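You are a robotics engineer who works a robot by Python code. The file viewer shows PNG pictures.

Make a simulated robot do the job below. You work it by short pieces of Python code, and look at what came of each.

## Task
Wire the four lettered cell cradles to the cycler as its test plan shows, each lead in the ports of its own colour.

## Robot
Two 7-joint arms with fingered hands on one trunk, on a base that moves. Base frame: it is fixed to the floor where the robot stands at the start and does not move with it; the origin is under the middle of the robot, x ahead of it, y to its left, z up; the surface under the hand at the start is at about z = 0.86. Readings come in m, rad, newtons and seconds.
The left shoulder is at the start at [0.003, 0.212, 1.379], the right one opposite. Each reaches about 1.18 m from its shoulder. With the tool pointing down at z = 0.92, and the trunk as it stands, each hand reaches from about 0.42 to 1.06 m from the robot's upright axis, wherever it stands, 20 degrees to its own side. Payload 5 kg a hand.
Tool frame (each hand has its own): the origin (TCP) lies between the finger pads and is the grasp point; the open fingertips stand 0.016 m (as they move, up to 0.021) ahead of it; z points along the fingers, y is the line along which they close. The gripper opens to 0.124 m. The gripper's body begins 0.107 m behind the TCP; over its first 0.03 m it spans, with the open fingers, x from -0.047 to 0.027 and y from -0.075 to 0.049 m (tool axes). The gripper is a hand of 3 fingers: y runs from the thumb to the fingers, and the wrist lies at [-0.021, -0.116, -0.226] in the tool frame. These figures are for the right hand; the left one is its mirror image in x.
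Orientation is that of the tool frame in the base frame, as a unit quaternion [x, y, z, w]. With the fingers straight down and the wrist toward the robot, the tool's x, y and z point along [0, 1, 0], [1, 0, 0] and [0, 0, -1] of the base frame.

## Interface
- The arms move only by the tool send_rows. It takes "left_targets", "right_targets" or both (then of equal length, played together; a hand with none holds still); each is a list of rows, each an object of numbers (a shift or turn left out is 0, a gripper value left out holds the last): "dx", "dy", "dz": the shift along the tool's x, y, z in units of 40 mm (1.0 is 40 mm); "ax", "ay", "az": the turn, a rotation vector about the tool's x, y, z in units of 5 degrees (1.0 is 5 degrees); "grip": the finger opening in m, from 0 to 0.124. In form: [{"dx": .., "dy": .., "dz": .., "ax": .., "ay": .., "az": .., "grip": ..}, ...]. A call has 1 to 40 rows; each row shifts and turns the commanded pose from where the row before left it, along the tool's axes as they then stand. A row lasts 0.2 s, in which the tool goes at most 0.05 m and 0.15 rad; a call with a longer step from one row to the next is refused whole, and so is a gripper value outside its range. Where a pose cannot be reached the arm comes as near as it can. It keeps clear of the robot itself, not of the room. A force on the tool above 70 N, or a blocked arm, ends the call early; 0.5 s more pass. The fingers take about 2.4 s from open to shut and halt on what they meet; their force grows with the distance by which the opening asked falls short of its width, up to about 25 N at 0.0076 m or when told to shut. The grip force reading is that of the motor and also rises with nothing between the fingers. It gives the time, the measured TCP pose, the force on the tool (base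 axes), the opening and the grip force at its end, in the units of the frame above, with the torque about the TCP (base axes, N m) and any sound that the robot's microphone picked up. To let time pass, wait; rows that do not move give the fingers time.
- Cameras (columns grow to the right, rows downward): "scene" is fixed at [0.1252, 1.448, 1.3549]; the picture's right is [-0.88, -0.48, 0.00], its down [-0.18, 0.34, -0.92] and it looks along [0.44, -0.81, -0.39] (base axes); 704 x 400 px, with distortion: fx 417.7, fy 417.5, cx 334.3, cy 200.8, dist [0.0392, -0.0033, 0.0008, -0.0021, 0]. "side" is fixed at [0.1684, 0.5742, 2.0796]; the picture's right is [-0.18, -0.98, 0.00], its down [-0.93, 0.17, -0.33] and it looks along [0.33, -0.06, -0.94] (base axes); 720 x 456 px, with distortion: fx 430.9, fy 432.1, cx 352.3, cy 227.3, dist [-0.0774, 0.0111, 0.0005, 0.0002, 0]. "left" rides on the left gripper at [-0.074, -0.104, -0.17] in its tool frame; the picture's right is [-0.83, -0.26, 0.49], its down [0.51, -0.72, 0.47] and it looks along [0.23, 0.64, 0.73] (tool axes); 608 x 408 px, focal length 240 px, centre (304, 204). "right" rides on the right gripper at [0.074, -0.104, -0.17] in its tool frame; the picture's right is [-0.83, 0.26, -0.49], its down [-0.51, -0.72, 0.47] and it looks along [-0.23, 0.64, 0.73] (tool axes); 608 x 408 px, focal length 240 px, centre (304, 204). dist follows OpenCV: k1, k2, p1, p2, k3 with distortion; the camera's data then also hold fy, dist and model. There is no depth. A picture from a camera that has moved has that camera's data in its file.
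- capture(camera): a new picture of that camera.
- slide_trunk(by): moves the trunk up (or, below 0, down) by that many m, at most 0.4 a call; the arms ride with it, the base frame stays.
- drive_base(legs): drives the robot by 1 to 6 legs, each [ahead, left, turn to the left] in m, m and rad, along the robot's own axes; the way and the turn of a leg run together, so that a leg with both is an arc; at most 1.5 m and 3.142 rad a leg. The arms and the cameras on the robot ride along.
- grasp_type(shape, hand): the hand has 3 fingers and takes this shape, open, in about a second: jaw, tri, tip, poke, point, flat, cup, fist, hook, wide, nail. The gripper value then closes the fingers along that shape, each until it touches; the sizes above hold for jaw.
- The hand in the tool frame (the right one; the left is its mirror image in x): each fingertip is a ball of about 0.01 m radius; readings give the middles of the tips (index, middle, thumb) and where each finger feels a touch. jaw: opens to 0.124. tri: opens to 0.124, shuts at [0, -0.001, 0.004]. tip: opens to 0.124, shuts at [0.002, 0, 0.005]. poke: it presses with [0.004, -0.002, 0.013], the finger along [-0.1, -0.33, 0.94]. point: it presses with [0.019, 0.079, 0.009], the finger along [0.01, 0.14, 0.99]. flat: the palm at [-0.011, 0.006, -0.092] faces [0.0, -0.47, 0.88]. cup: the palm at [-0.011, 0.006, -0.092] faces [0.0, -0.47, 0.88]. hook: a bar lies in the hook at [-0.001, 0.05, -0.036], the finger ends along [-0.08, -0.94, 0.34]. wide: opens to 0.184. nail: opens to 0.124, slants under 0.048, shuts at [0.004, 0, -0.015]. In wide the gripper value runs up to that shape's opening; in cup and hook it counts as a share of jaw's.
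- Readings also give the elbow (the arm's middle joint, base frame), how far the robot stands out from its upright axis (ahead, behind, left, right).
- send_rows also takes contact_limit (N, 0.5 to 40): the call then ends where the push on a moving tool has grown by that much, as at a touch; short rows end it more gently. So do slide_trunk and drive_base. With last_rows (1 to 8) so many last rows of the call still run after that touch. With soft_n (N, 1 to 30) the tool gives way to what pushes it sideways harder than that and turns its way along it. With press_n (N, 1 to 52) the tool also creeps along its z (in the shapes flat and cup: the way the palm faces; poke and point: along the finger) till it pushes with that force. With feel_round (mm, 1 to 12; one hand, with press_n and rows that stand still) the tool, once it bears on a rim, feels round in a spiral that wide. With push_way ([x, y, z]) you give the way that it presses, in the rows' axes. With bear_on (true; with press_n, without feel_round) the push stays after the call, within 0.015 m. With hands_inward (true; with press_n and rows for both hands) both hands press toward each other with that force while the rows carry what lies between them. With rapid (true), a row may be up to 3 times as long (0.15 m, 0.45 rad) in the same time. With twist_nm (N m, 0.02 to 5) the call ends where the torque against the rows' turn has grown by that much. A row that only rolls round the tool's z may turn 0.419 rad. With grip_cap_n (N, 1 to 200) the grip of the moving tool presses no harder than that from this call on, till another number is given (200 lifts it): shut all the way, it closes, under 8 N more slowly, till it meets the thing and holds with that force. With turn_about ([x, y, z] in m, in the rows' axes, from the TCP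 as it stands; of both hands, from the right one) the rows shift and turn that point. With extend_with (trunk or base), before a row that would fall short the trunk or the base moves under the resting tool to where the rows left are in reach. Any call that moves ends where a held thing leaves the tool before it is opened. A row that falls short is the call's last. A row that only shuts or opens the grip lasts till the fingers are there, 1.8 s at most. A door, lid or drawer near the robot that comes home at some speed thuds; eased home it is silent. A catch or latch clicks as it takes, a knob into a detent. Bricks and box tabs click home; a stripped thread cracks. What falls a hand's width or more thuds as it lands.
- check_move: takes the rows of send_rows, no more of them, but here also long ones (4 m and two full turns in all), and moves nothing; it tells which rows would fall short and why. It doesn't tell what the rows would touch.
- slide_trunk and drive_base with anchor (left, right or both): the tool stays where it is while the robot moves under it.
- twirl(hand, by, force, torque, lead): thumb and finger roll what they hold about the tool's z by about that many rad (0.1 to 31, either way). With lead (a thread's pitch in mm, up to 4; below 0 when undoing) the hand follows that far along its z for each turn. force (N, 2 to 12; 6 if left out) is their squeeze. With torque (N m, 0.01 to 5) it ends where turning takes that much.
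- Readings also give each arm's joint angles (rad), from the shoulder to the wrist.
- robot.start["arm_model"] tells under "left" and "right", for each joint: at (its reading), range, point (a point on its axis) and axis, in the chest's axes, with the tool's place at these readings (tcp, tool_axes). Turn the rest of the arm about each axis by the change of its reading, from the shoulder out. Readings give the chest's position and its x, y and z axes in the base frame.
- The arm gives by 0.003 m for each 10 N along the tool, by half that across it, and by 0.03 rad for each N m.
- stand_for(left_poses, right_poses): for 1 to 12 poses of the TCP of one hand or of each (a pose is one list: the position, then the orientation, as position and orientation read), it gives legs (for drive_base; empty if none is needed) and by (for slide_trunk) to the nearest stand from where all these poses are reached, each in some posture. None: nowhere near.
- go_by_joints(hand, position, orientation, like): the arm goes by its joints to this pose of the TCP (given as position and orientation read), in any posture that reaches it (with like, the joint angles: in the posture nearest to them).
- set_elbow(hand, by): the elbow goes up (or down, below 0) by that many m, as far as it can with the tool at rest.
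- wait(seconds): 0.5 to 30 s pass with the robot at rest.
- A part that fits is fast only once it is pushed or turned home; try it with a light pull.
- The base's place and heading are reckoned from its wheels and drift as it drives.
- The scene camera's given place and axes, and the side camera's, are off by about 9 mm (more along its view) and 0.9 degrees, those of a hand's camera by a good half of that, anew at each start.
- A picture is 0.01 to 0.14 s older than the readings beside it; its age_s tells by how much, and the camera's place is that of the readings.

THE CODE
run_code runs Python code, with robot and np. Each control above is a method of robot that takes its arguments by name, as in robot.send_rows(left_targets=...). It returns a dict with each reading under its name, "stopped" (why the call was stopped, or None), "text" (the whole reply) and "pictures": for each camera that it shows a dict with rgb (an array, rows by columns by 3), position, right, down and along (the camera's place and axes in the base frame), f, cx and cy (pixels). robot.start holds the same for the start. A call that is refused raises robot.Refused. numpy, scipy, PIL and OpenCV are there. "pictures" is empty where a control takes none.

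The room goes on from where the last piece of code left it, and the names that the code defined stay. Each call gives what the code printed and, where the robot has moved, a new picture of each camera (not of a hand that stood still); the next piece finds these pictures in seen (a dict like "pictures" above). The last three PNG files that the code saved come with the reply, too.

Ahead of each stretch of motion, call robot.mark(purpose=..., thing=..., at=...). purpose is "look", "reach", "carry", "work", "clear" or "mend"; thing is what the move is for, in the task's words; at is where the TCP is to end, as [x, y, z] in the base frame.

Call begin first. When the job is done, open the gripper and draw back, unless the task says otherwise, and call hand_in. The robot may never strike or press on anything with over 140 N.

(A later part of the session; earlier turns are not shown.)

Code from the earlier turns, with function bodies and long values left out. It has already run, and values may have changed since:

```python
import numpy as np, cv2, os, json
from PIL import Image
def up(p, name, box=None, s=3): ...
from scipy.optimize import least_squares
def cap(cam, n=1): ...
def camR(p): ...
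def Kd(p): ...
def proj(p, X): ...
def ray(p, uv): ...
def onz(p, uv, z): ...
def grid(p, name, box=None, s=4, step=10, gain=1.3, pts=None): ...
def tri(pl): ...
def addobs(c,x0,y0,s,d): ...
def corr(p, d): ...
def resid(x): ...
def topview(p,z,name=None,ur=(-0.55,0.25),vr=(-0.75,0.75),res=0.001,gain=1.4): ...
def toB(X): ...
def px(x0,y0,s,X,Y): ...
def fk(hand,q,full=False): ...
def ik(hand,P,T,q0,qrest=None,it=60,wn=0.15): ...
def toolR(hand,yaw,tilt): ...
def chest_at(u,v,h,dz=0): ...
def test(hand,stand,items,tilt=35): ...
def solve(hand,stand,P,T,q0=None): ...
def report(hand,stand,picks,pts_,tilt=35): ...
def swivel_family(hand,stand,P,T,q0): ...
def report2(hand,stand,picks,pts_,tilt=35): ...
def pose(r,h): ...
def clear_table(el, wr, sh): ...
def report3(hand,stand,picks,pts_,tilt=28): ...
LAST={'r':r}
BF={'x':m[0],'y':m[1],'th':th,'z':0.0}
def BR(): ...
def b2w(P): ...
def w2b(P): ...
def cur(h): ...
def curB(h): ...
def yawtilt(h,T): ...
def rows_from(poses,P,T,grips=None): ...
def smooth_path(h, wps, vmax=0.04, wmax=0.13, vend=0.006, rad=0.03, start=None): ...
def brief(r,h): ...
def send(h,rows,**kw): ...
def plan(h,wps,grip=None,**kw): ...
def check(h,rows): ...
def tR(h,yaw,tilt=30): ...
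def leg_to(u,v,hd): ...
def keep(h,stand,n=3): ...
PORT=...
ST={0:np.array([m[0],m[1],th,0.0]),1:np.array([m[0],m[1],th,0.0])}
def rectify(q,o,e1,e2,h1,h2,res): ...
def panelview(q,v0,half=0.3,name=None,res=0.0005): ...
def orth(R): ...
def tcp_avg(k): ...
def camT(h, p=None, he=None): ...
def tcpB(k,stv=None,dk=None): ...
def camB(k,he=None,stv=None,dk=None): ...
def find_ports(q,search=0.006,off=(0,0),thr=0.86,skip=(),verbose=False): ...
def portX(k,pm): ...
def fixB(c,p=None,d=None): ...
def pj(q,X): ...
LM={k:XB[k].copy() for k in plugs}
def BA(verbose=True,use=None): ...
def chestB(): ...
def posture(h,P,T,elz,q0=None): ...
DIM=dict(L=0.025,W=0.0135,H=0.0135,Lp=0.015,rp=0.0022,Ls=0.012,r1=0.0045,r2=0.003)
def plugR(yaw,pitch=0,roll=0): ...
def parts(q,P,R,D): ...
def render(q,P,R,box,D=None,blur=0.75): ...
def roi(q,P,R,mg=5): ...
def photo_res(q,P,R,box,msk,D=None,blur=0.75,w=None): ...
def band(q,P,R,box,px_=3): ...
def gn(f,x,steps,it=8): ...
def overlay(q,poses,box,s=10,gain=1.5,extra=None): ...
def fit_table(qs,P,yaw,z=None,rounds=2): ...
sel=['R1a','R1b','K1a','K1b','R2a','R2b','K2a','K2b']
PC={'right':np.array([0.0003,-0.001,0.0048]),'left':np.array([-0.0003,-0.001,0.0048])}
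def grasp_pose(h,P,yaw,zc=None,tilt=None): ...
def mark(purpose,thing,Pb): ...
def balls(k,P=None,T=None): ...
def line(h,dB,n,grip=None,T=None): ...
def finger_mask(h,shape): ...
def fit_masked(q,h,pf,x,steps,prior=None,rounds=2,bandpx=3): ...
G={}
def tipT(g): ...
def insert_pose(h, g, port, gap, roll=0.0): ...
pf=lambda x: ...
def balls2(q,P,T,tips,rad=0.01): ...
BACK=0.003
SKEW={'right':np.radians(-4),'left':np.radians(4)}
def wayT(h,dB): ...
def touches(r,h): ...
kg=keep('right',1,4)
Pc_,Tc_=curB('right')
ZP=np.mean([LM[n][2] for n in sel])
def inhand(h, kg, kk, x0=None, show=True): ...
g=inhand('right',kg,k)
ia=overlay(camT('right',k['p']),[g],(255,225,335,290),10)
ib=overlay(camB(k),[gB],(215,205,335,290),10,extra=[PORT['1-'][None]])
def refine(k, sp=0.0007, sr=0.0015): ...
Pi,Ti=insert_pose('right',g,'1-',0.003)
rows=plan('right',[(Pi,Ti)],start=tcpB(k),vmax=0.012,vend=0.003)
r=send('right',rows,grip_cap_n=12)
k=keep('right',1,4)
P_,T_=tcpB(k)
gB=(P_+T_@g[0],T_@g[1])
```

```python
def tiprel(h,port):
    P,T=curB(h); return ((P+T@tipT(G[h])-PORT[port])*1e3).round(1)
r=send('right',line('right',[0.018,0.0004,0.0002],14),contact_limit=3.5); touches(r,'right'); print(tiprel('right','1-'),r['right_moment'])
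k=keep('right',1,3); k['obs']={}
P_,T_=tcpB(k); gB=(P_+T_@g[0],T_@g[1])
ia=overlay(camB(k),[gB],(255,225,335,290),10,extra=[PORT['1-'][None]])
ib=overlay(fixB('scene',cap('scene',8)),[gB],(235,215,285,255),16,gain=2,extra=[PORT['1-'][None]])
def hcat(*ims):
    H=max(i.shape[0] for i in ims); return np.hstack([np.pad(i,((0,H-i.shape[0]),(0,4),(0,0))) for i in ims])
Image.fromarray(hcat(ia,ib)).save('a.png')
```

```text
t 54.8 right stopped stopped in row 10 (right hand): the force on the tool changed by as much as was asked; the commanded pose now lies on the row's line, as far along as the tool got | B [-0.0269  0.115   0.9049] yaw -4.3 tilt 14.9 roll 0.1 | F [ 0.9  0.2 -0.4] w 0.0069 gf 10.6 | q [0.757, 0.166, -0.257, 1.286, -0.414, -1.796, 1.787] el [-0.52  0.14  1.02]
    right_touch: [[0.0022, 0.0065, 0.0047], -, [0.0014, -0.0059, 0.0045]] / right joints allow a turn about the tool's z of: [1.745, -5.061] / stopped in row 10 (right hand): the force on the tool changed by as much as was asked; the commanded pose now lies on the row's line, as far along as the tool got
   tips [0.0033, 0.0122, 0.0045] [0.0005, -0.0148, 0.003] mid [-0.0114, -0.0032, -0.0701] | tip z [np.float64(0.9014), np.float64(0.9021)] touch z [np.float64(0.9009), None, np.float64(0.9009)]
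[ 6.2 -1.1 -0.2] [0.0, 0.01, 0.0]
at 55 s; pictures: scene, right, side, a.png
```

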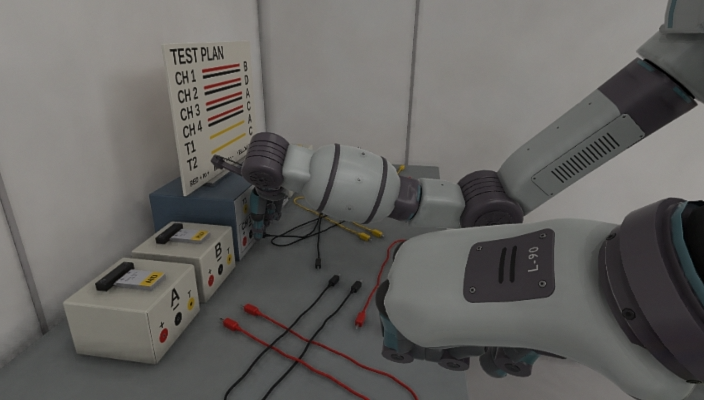

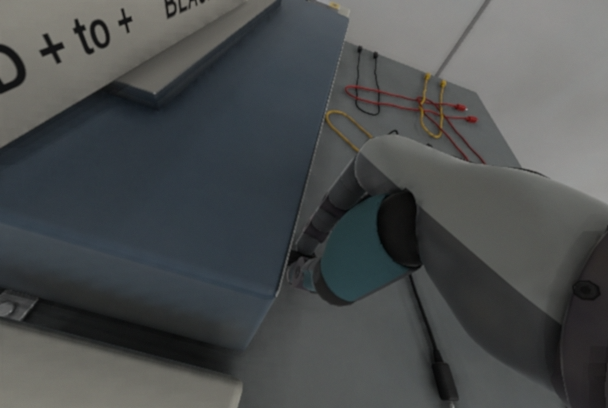

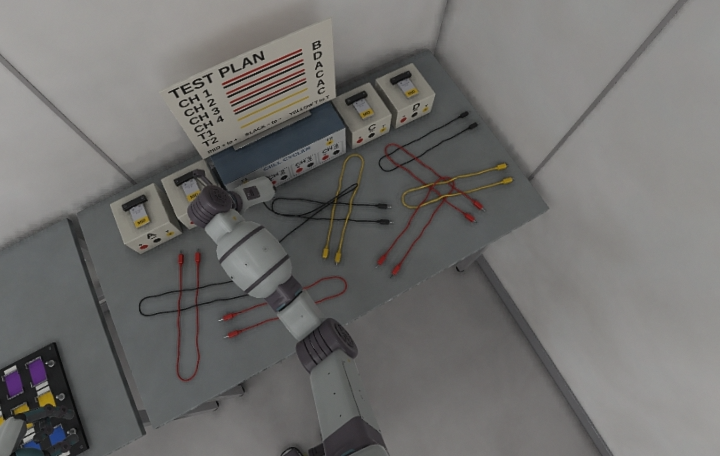

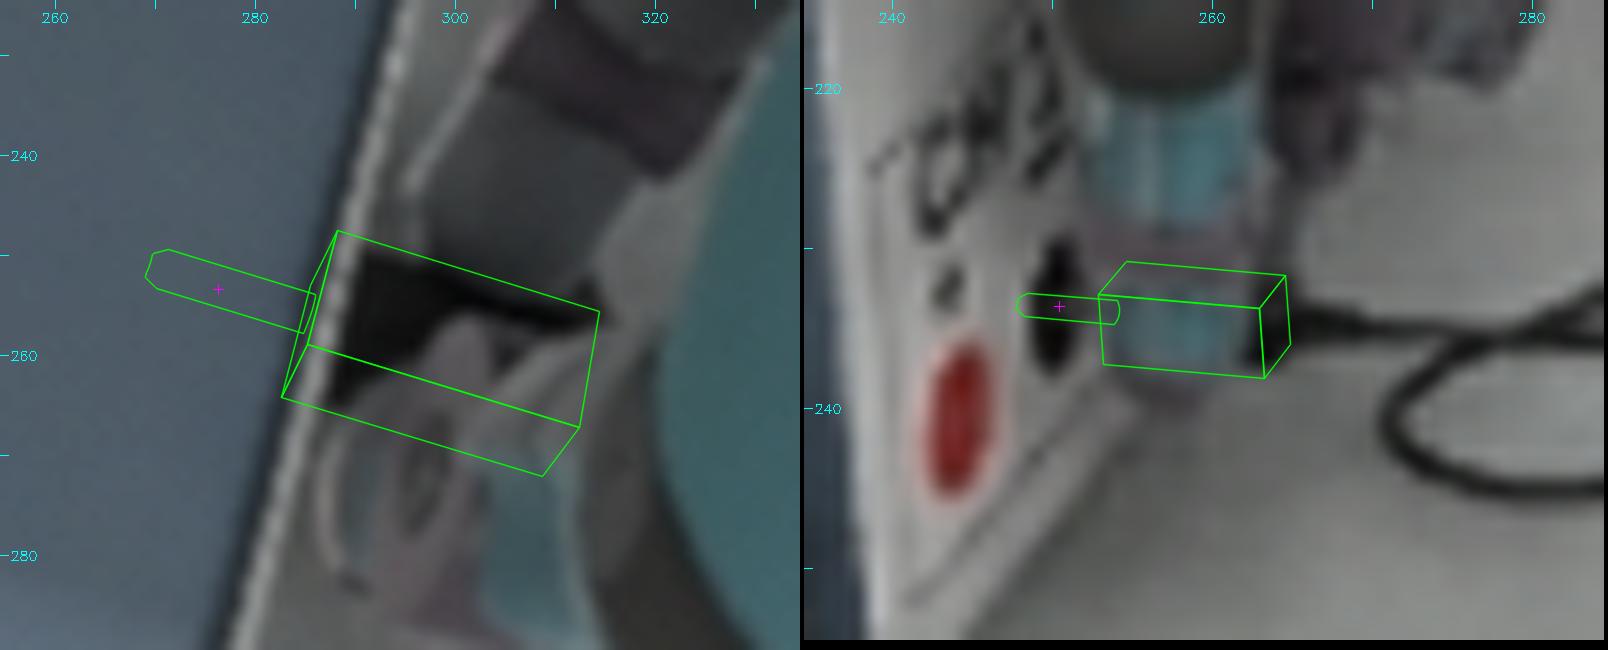

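```python
def look_in(h,port,name='a.png',n=3):
    k=keep(h,max(ST),n); k['obs']={}
    P_,T_=tcpB(k); g=G[h]; gB=(P_+T_@g[0],T_@g[1]); bx=(255,225,335,290) if h=='right' else (272,225,352,290)
    ia=overlay(camB(k),[gB],bx,8,extra=[PORT[port][None]])
    qs=fixB('scene',cap('scene',6)); c=pj(qs,PORT[port])[0]; w=int(np.clip(0.055*418/np.linalg.norm(PORT[port]-qs['position']),16,40))
    ib=overlay(qs,[gB],(c[0]-0.5*w,c[1]-0.8*w,c[0]+1.5*w,c[1]+0.8*w),int(520/(1.6*w)),gain=2,extra=[PORT[port][None]])
    Image.fromarray(hcat(ia,ib)).save(name); return k
r=send('right',line('right',[0.012,0,0],10),contact_limit=12); touches(r,'right'); print(tiprel('right','1-'),r['right_moment'])
k=look_in('right','1-')
```

```text
t 57.4 right stopped stopped in row 10 (right hand): the force on the tool changed by as much as was asked; the commanded pose now lies on the row's line, as far along as the tool got | B [-0.0209  0.1166  0.9068] yaw -4.6 tilt 14.6 roll 0.0 | F [-4.4 -0.1  1.2] w 0.0053 gf 12.0 | q [0.773, 0.161, -0.255, 1.26, -0.417, -1.791, 1.785] el [-0.51  0.15  1.02]
    right_touch: [[0.0035, 0.0073, 0.0048], -, [0.0012, -0.0065, 0.0037]] / right joints allow a turn about the tool's z of: [1.571, -5.061] / stopped in row 10 (right hand): the force on the tool changed by as much as was asked; the commanded pose now lies on the row's line, as far along as the tool got
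   tips [0.0041, 0.0141, 0.005] [0.0001, -0.0139, 0.0044] mid [-0.0114, -0.0032, -0.0701] | tip z [np.float64(0.903), np.float64(0.9026)] touch z [np.float64(0.903), None, np.float64(0.9035)]
[12.1  0.4  1.5] [0.01, 0.02, 0.01]
at 57 s; pictures: scene, right, side, a.png
```

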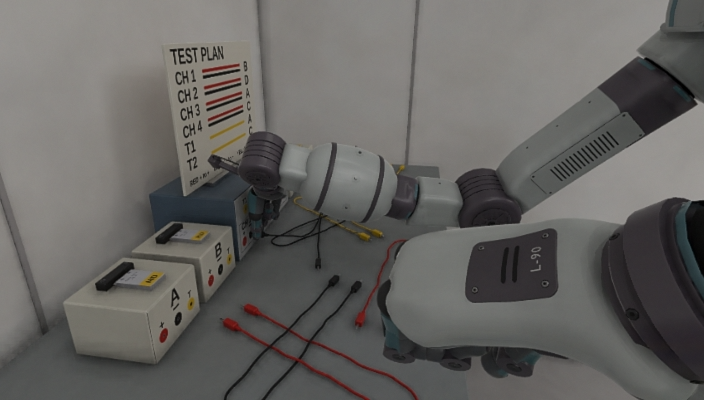

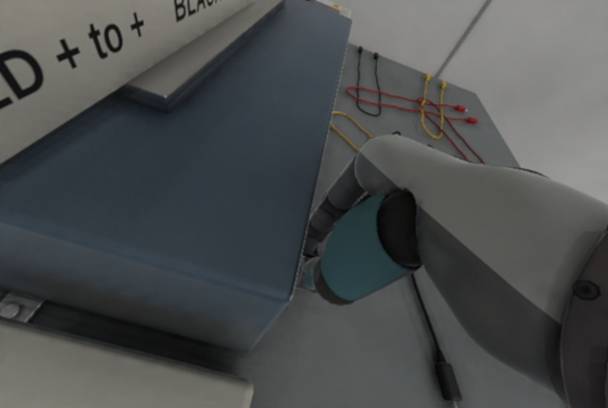

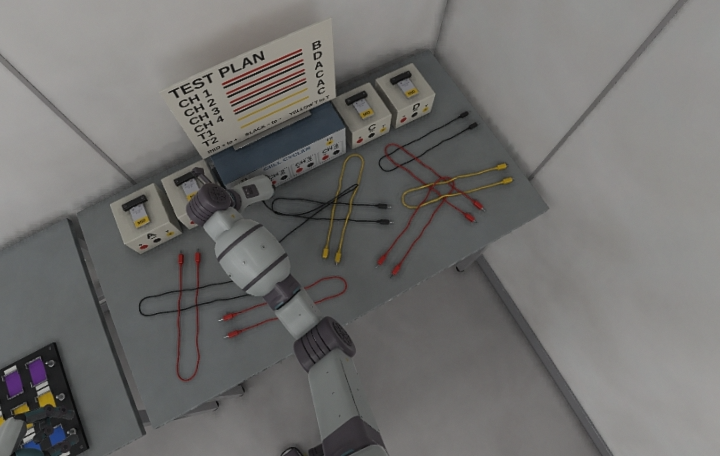

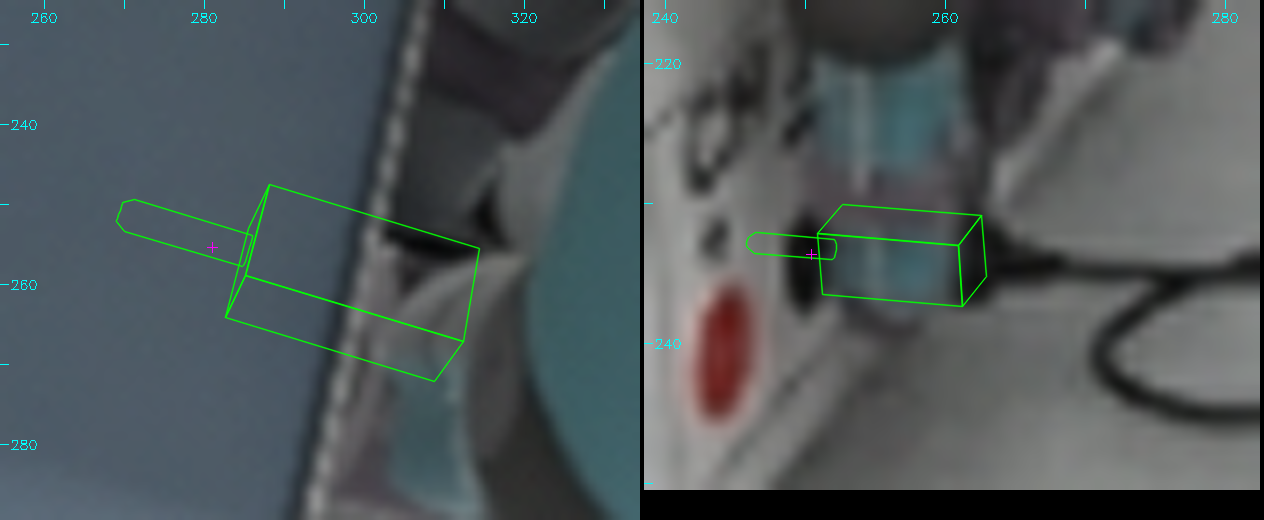

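```python
r=send('right',line('right',[0.001,0,-0.0012],2)+[{}]*5,grip_cap_n=20,press_n=14,push_way=wayT('right',[0.97,0,-0.24])); touches(r,'right'); print(tiprel('right','1-'),r['right_moment'])
k=look_in('right','1-')
```

```text
t 59.0 right stopped None | B [-0.0197  0.1155  0.9052] yaw -4.6 tilt 14.6 roll 0.0 | F [-11.3   1.7   3.2] w 0.0057 gf 19.9 | q [0.778, 0.159, -0.255, 1.246, -0.417, -1.785, 1.787] el [-0.51  0.15  1.02]
    right_touch: [[0.0015, 0.0072, 0.0052], -, [-0.0004, -0.0062, 0.0038]] / right joints allow a turn about the tool's z of: [1.571, -4.887]
   tips [0.0033, 0.0133, 0.0051] [-0.0011, -0.0134, 0.004] mid [-0.0114, -0.0032, -0.0701] | tip z [np.float64(0.9011), np.float64(0.901)] touch z [np.float64(0.9005), None, np.float64(0.9014)]
[13.3 -0.7 -0.1] [0.0, 0.05, -0.02]
at 59 s; pictures: scene, side, a.png
```

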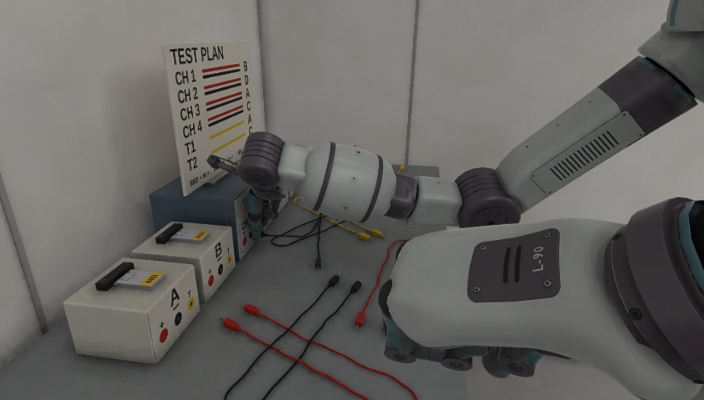

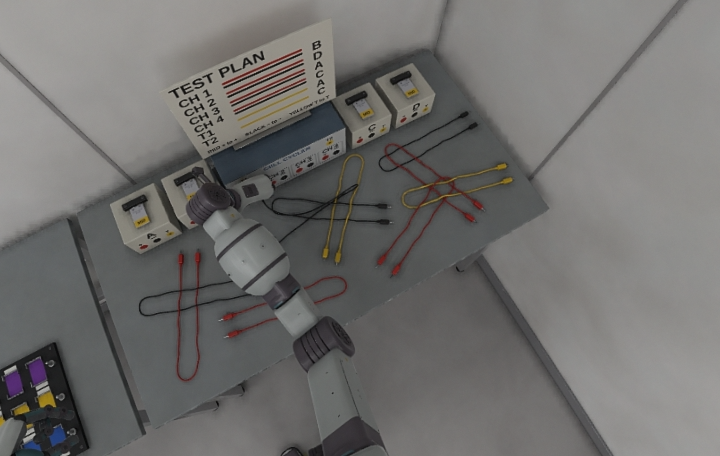

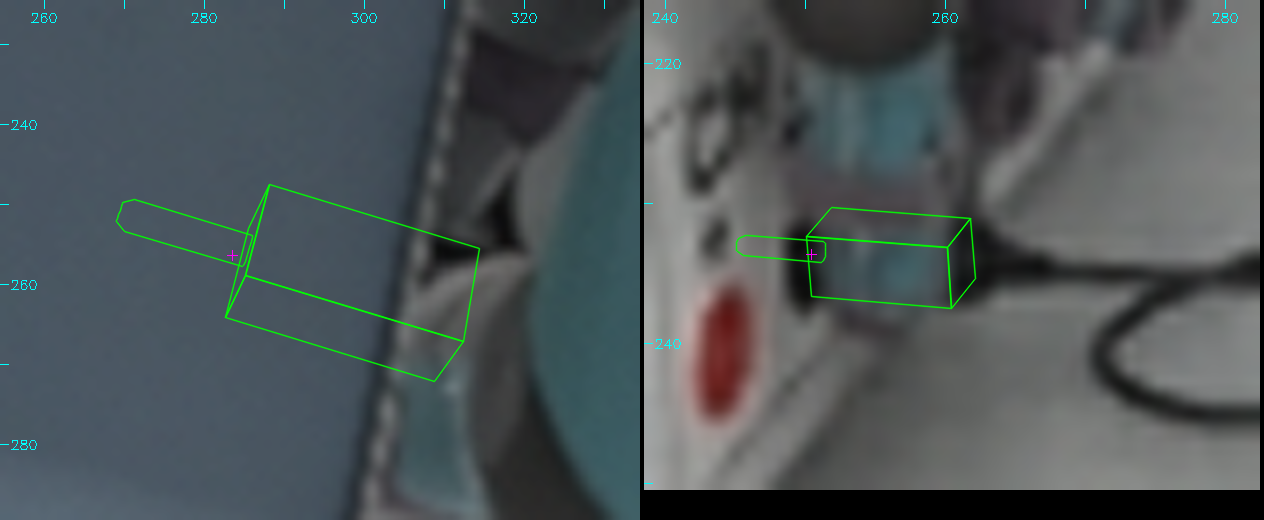

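```python
r=robot.wait(seconds=0.5); LAST['r']=r; brief(r,'right'); print(tiprel('right','1-'))
r=send('right',line('right',[-0.005,0,0.0005],6),contact_limit=8); touches(r,'right'); print(tiprel('right','1-'))
k=look_in('right','1-')
```

```text
t 59.5 right stopped None | B [-0.0198  0.1155  0.9052] yaw -4.6 tilt 14.6 roll 0.0 | F [-11.8   0.7   3.8] w 0.0057 gf 19.7 | q [0.778, 0.159, -0.255, 1.246, -0.417, -1.785, 1.787] el [-0.51  0.15  1.02]
    right_touch: [[0.0015, 0.0072, 0.0048], -, [0.0001, -0.0063, 0.0044]]
[13.2 -0.7 -0.1]
t 60.8 right stopped None | B [-0.0213  0.1161  0.905 ] yaw -4.4 tilt 14.7 roll 0.0 | F [-3.7  2.   0.6] w 0.0056 gf 20.0 | q [0.773, 0.159, -0.253, 1.257, -0.417, -1.787, 1.785] el [-0.51  0.15  1.03]
    right_touch: [[0.002, 0.0062, 0.0046], -, [0.0016, -0.0058, 0.0038]] / right joints allow a turn about the tool's z of: [1.571, -5.061]
   tips [0.0033, 0.0133, 0.0051] [0.0003, -0.0145, 0.0041] mid [-0.0114, -0.0032, -0.0701] | tip z [np.float64(0.9009), np.float64(0.9011)] touch z [np.float64(0.901), None, np.float64(0.9017)]
[11.8 -0.  -0.2]
at 61 s; pictures: scene, side, a.png
```

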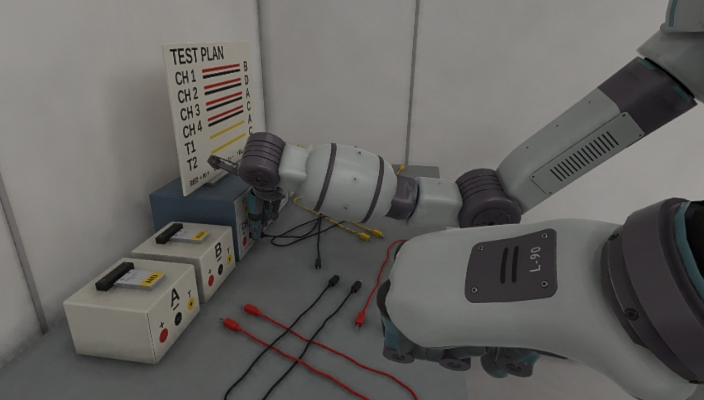

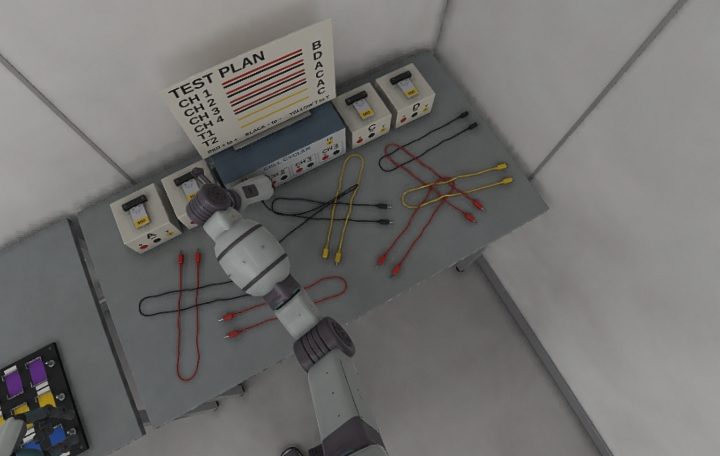

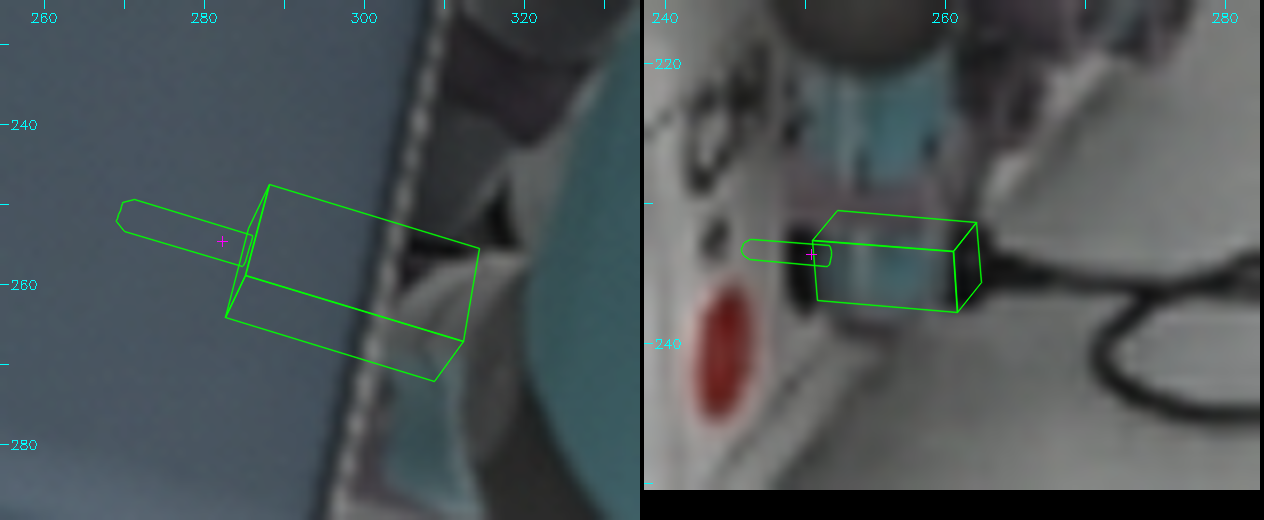

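```python
r=send('right',line('right',[-0.002,0,0],1)+[dict(grip=0.017),{}]+line('right',[-0.004,0,-0.0055],3)); touches(r,'right'); print(tiprel('right','1-'))
k=look_in('right','1-')
```

```text
t 63.3 right stopped None | B [-0.0252  0.1145  0.8979] yaw -4.7 tilt 14.8 roll 0.1 | F [ 0.9 -0.3  0.2] w 0.0187 gf 0.0 | q [0.756, 0.161, -0.251, 1.272, -0.421, -1.787, 1.789] el [-0.52  0.14  1.02]
    right joints allow a turn about the tool's z of: [1.571, -5.061]
   tips [0.0023, 0.0181, 0.0049] [0.0007, -0.0206, 0.0033] mid [-0.0127, -0.0056, -0.0573] | tip z [np.float64(0.8937), np.float64(0.8949)] touch z None
[ 7.9 -1.7 -7.3]
at 63 s; pictures: scene, right, side, a.png
```

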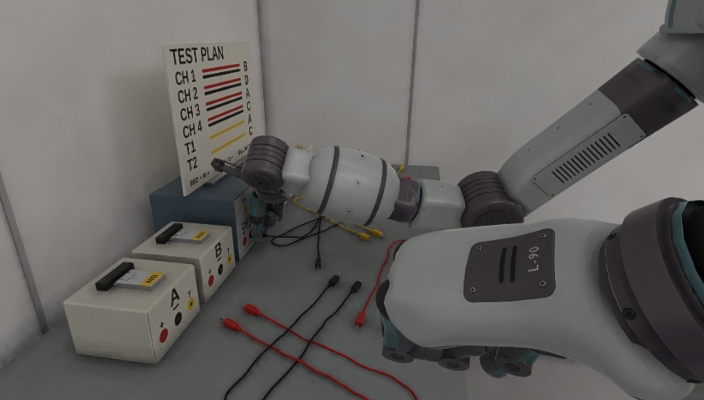

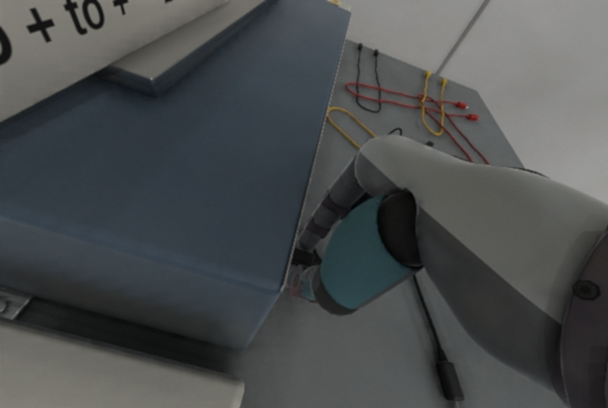

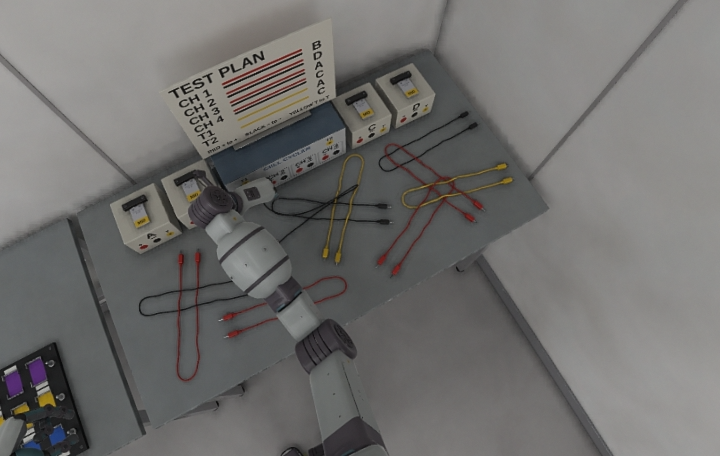

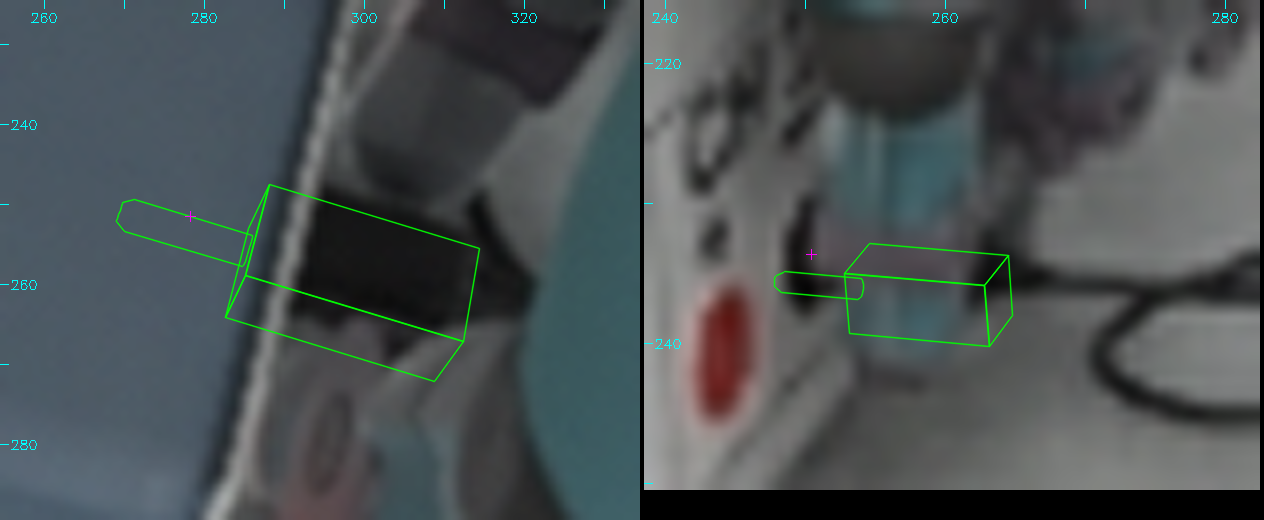

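```python
def rear_view(port,name=None,n=8,depth=0.015):
    qs=fixB('scene',cap('scene',n)); X=PORT[port]
    im=rectify(qs,X+[-0.025,0,0],[-1,0,0],[0,0,-1],0.04,0.018,0.0001); im=np.clip(im*2.2,0,255).astype(np.uint8)
    for d in range(0,61,5):
        x=int((0.015+d/1000)/0.0001); cv2.line(im,(x,0),(x,14),(0,255,255)); cv2.putText(im,str(d),(x-8,28),0,0.4,(0,255,255))
    cv2.line(im,(0,180),(30,180),(0,255,255)); cv2.line(im,(770,180),(800,180),(0,255,255))
    if name: Image.fromarray(im).save(name)
    return im
i0=rear_view('1-')
r=send('right',[dict(grip=0.0)],grip_cap_n=22); touches(r,'right')
r=send('right',line('right',[0.016,0,0],10),contact_limit=20); touches(r,'right'); print(tiprel('right','1-'))
i1=rear_view('1-'); Image.fromarray(np.vstack([i0,i1])).save('b.png')
k=look_in('right','1-')
```

```text
t 64.6 right stopped None | B [-0.025   0.1145  0.8979] yaw -4.7 tilt 14.8 roll 0.1 | F [-0.4  0.3  0.4] w 0.0096 gf 21.8 | q [0.757, 0.161, -0.251, 1.272, -0.421, -1.787, 1.789] el [-0.52  0.15  1.02]
    right_touch: [[0.002, 0.0065, 0.0037], -, [0.0007, -0.0072, 0.0029]] / right joints allow a turn about the tool's z of: [1.571, -5.061]
   tips [0.0027, 0.0123, 0.0052] [0.0005, -0.0142, 0.004] mid [-0.0123, -0.0043, -0.065] | tip z [np.float64(0.8935), np.float64(0.8942)] touch z [np.float64(0.8948), None, np.float64(0.8953)]
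t 67.0 right stopped None | B [-0.0172  0.1149  0.8985] yaw -4.7 tilt 14.3 roll -0.0 | F [-16.7  -0.4  -0.2] w 0.0091 gf 21.5 | q [0.784, 0.152, -0.25, 1.223, -0.422, -1.775, 1.791] el [-0.51  0.15  1.02]
    right_touch: [[0.002, 0.0057, 0.0046], -, [-0.002, -0.0066, 0.003]] / right joints allow a turn about the tool's z of: [1.571, -4.887] / heard: snap
   tips [0.0028, 0.0127, 0.0056] [-0.0029, -0.0132, 0.0021] mid [-0.0126, -0.0034, -0.071] | tip z [np.float64(0.8938), np.float64(0.8957)] touch z [np.float64(0.8945), None, np.float64(0.8951)]
[15.8 -1.4 -6.9]
at 67 s; pictures: scene, right, side, b.png, a.png
```

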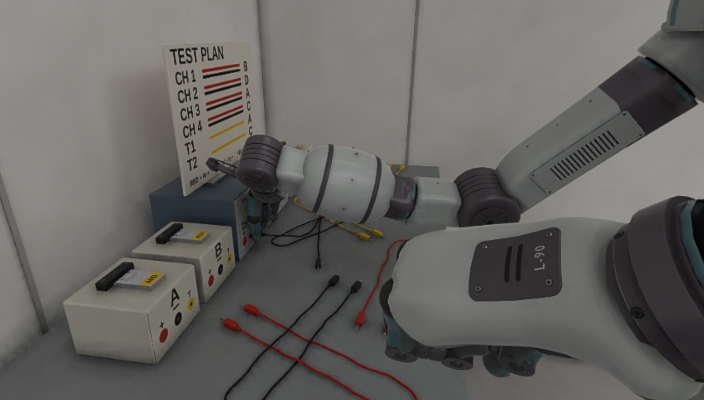

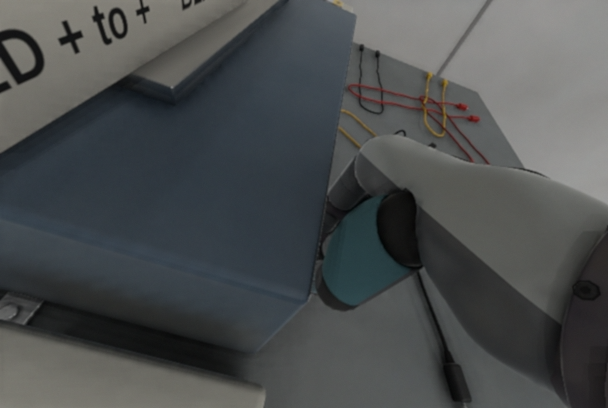

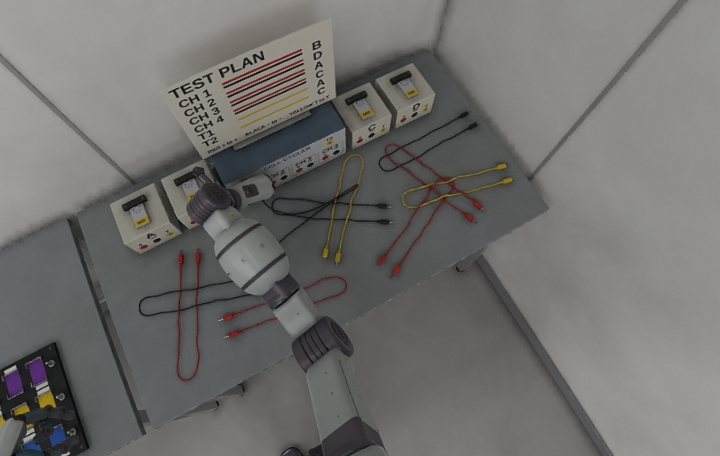

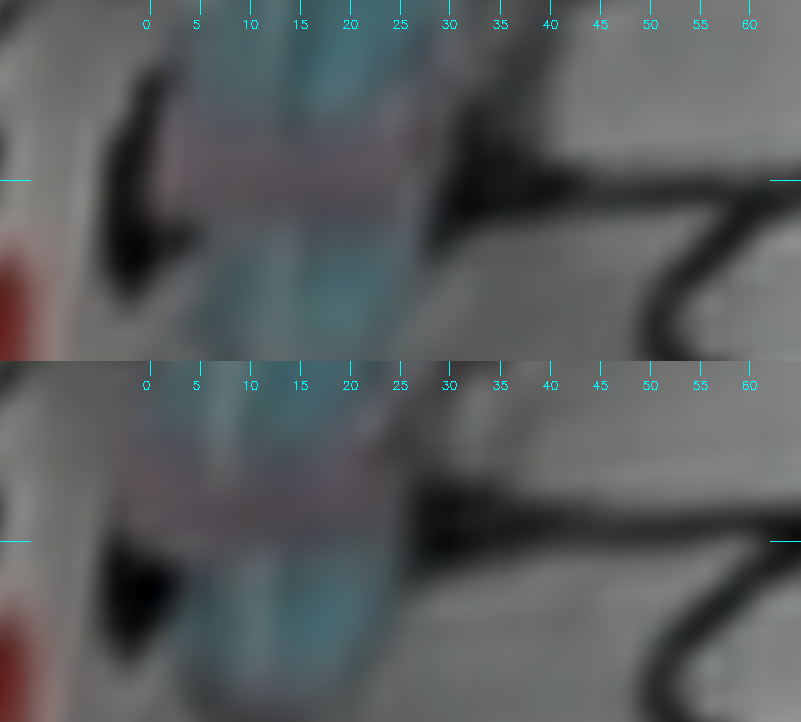

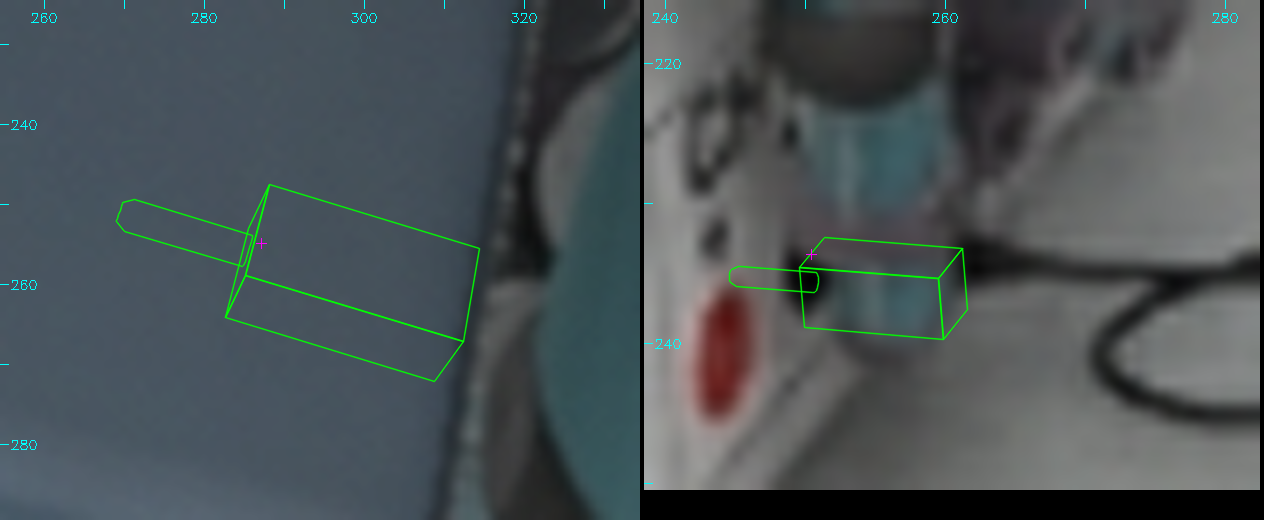

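```python
r=send('right',line('right',[-0.0135,0,0],5)+[{},{}]); touches(r,'right'); print(tiprel('right','1-'))
i2=rear_view('1-'); Image.fromarray(np.vstack([i0,i1,i2])).save('b.png')
```

```text
t 68.5 right stopped None | B [-0.0213  0.1161  0.8979] yaw -4.5 tilt 14.8 roll -0.1 | F [ 8.3  0.7 -0.4] w 0.0094 gf 22.1 | q [0.761, 0.155, -0.248, 1.262, -0.424, -1.778, 1.787] el [-0.52  0.15  1.02]
    right_touch: [[0.0027, 0.0059, 0.004], -, [0.0009, -0.0063, 0.0022]] / right joints allow a turn about the tool's z of: [1.571, -5.061]
   tips [0.0037, 0.0121, 0.0051] [0.0015, -0.0151, 0.003] mid [-0.0131, -0.0024, -0.071] | tip z [np.float64(0.8939), np.float64(0.8953)] touch z [np.float64(0.8947), None, np.float64(0.896)]
[11.8 -0.  -7.3]
at 69 s; pictures: scene, right, side, b.png
```

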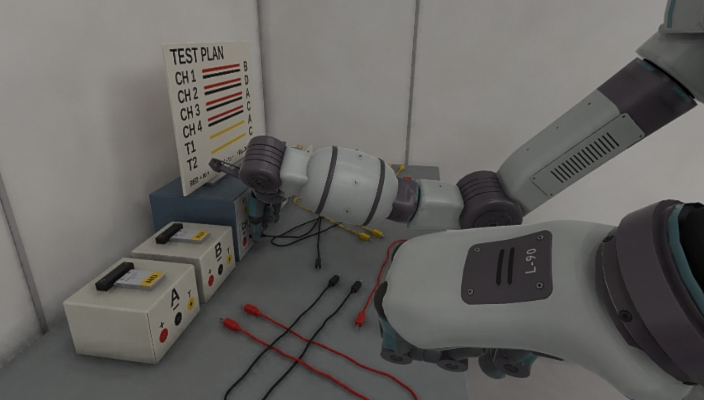

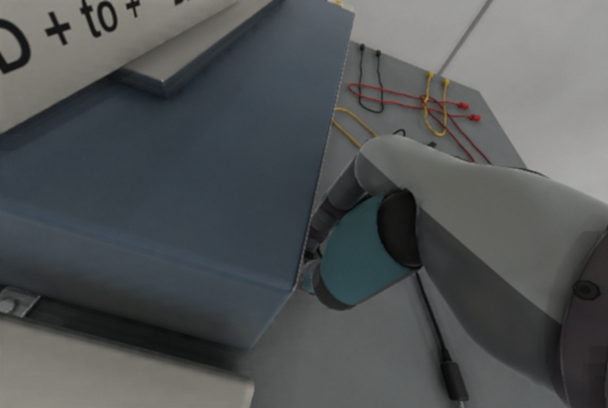

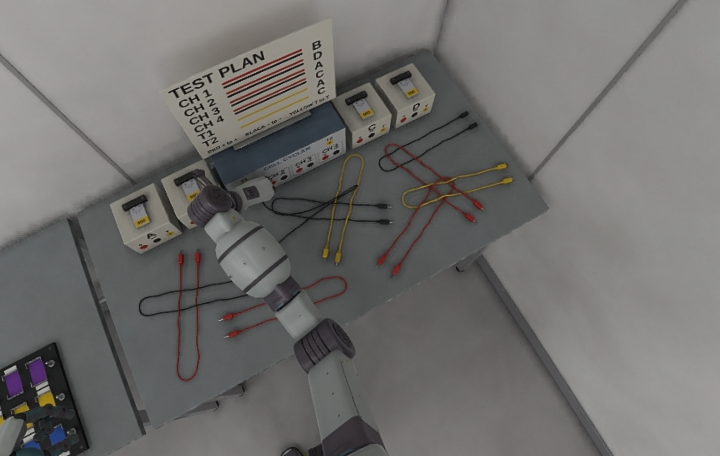

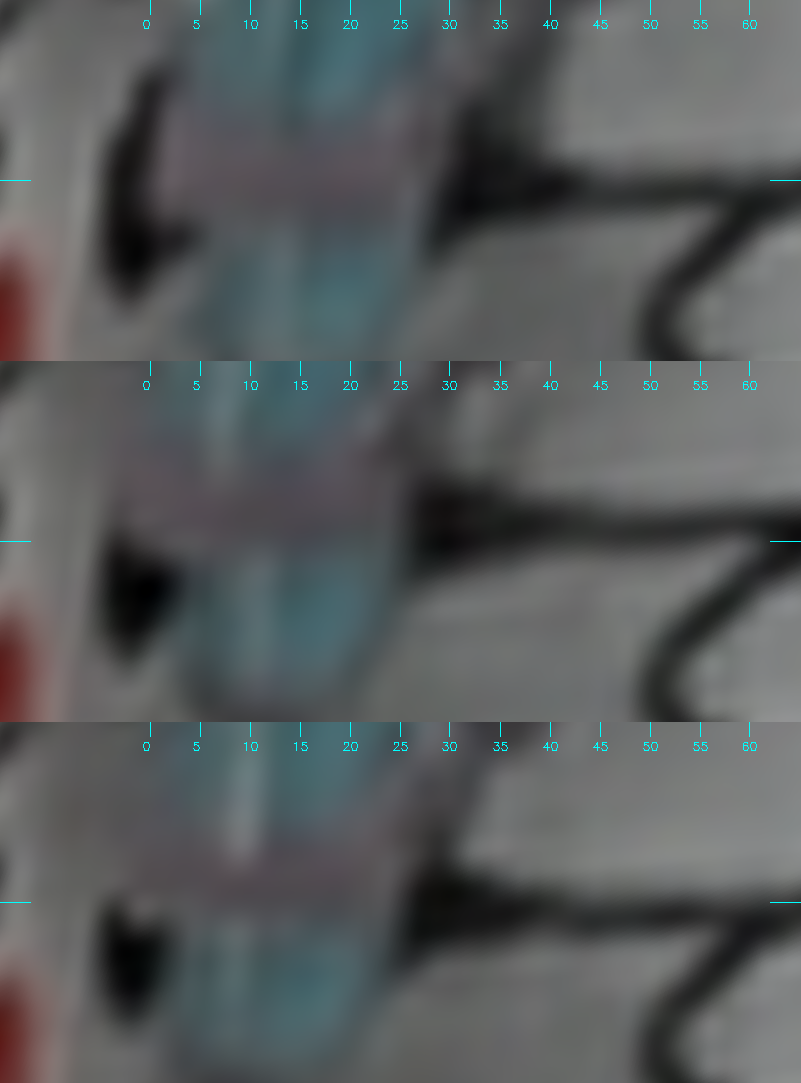

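```python
DONE={'1-':'K2a'}
def standB():
    x_,y_,h_=LAST['r']['robot x, y, heading']; b=w2b([x_,y_,0]); return (b[0],b[1],h_-BF['th'])
def best_margin(h,stand,P,T):
    q,e,mg,el,wr=solve(h,stand,np.array(P,float),T)
    if e>0.002: return None
    F=[f for f in swivel_family(h,stand,np.array(P,float),T,q) if f[0][5]<0]
    return max(F,key=lambda f:f[1]) if F else (q,mg,el)
print(standB())
for tilt in(15,22):
  for stand in(standB(),(-0.84,0.55,0.0),(-0.78,0.42,0.35)):
    out=[]
    for port in['A-','AT','B+','B-','1+','T1']:
        ms=[best_margin('right',stand,PORT[port]+[du,0,0.01],tR('right',-4,tilt)) for du in(-0.062,-0.015)]
        out.append(port+':'+('--' if any(a is None for a in ms) else '%.2f'%min(a[1] for a in ms)))
    print(tilt,np.round(stand,2),out)
for tilt in(15,22):
  for stand in((-0.82,-0.28,-0.4),(-0.85,-0.30,-0.1)):
    out=[]
    for port in['D-','D+','CT','C-','4-','T2']:
        ms=[best_margin('left',stand,PORT[port]+[du,0,0.01],tR('left',4,tilt)) for du in(-0.062,-0.015)]
        out.append(port+':'+('--' if any(a is None for a in ms) else '%.2f'%min(a[1] for a in ms)))
    print(tilt,np.round(stand,2),out)
mark('clear','black lead',[-0.07,0.12,0.94])
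r=send('right',line('right',[0.0035,0,0],1)+[dict(grip=0.019)]); 
Pc_,Tc_=curB('right')
rows=plan('right',[(Pc_+[-0.012,0,0.028],Tc_),(np.array([-0.075,0.13,0.955]),tR('right',15,15))],rad=0.012,vend=0.005)
r=send('right',rows)
k=keep('right',1,4); k['obs']=find_ports(camB(k),thr=0.92,skip=DONE); refine(k)
def seated(port,d=0.0): return (PORT[port]+[-DIM['L']/2-d,0,0],np.eye(3))
q=camB(k); c=pj(q,PORT['1-'])[0]
Image.fromarray(overlay(q,[seated('1-')],(c[0]-35,c[1]-35,c[0]+65,c[1]+45),10)).save('a.png')
```

```text
(np.float64(-0.8427318062484682), np.float64(0.4184494398489527), np.float64(0.03875032524419075))
15 [-0.84  0.42  0.04] ['A-:0.19', 'AT:0.20', 'B+:0.22', 'B-:0.24', '1+:0.32', 'T1:0.31']
15 [-0.84  0.55  0.  ] ['A-:0.24', 'AT:0.24', 'B+:0.31', 'B-:0.33', '1+:0.46', 'T1:0.46']
15 [-0.78  0.42  0.35] ['A-:0.06', 'AT:0.09', 'B+:0.13', 'B-:0.15', '1+:0.24', 'T1:0.20']
22 [-0.84  0.42  0.04] ['A-:0.15', 'AT:0.16', 'B+:0.20', 'B-:0.22', '1+:0.30', 'T1:0.28']
22 [-0.84  0.55  0.  ] ['A-:0.20', 'AT:0.23', 'B+:0.28', 'B-:0.31', '1+:0.42', 'T1:0.42']
22 [-0.78  0.42  0.35] ['A-:0.10', 'AT:0.12', 'B+:0.16', 'B-:0.19', '1+:0.28', 'T1:0.24']
15 [-0.82 -0.28 -0.4 ] ['D-:0.05', 'D+:0.06', 'CT:0.09', 'C-:0.11', '4-:0.18', 'T2:0.14']
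15 [-0.85 -0.3  -0.1 ] ['D-:0.15', 'D+:0.19', 'CT:0.19', 'C-:0.18', '4-:0.23', 'T2:0.14']
22 [-0.82 -0.28 -0.4 ] ['D-:0.07', 'D+:0.08', 'CT:0.12', 'C-:0.14', '4-:0.21', 'T2:0.17']
22 [-0.85 -0.3  -0.1 ] ['D-:0.16', 'D+:0.15', 'CT:0.15', 'C-:0.16', '4-:0.23', 'T2:0.17']
t 70.2 right stopped None | B [-0.0219  0.1147  0.8982] yaw -4.6 tilt 14.7 roll 0.0 | F [ 0.   0.7 -0.3] w 0.0196 gf 0.0 | q [0.768, 0.154, -0.248, 1.253, -0.426, -1.778, 1.787] el [-0.51  0.15  1.02]
    right joints allow a turn about the tool's z of: [1.571, -4.887]
t 72.2 right stopped None | B [-0.0752  0.1305  0.9556] yaw 14.9 tilt 15.2 roll -0.3 | F [-0.2  0.5  0.7] w 0.0198 gf 0.0 | q [0.634, 0.265, -0.271, 1.634, -0.283, -1.794, 1.503] el [-0.57  0.09  0.99]
    right joints allow a turn about the tool's z of: [2.443, -4.887]
   refine n=9 [ 0.9  0.  -0.2 -0.4 -0.3 -0.6] rms px 0.07
at 72 s; pictures: scene, right, side, a.png
```

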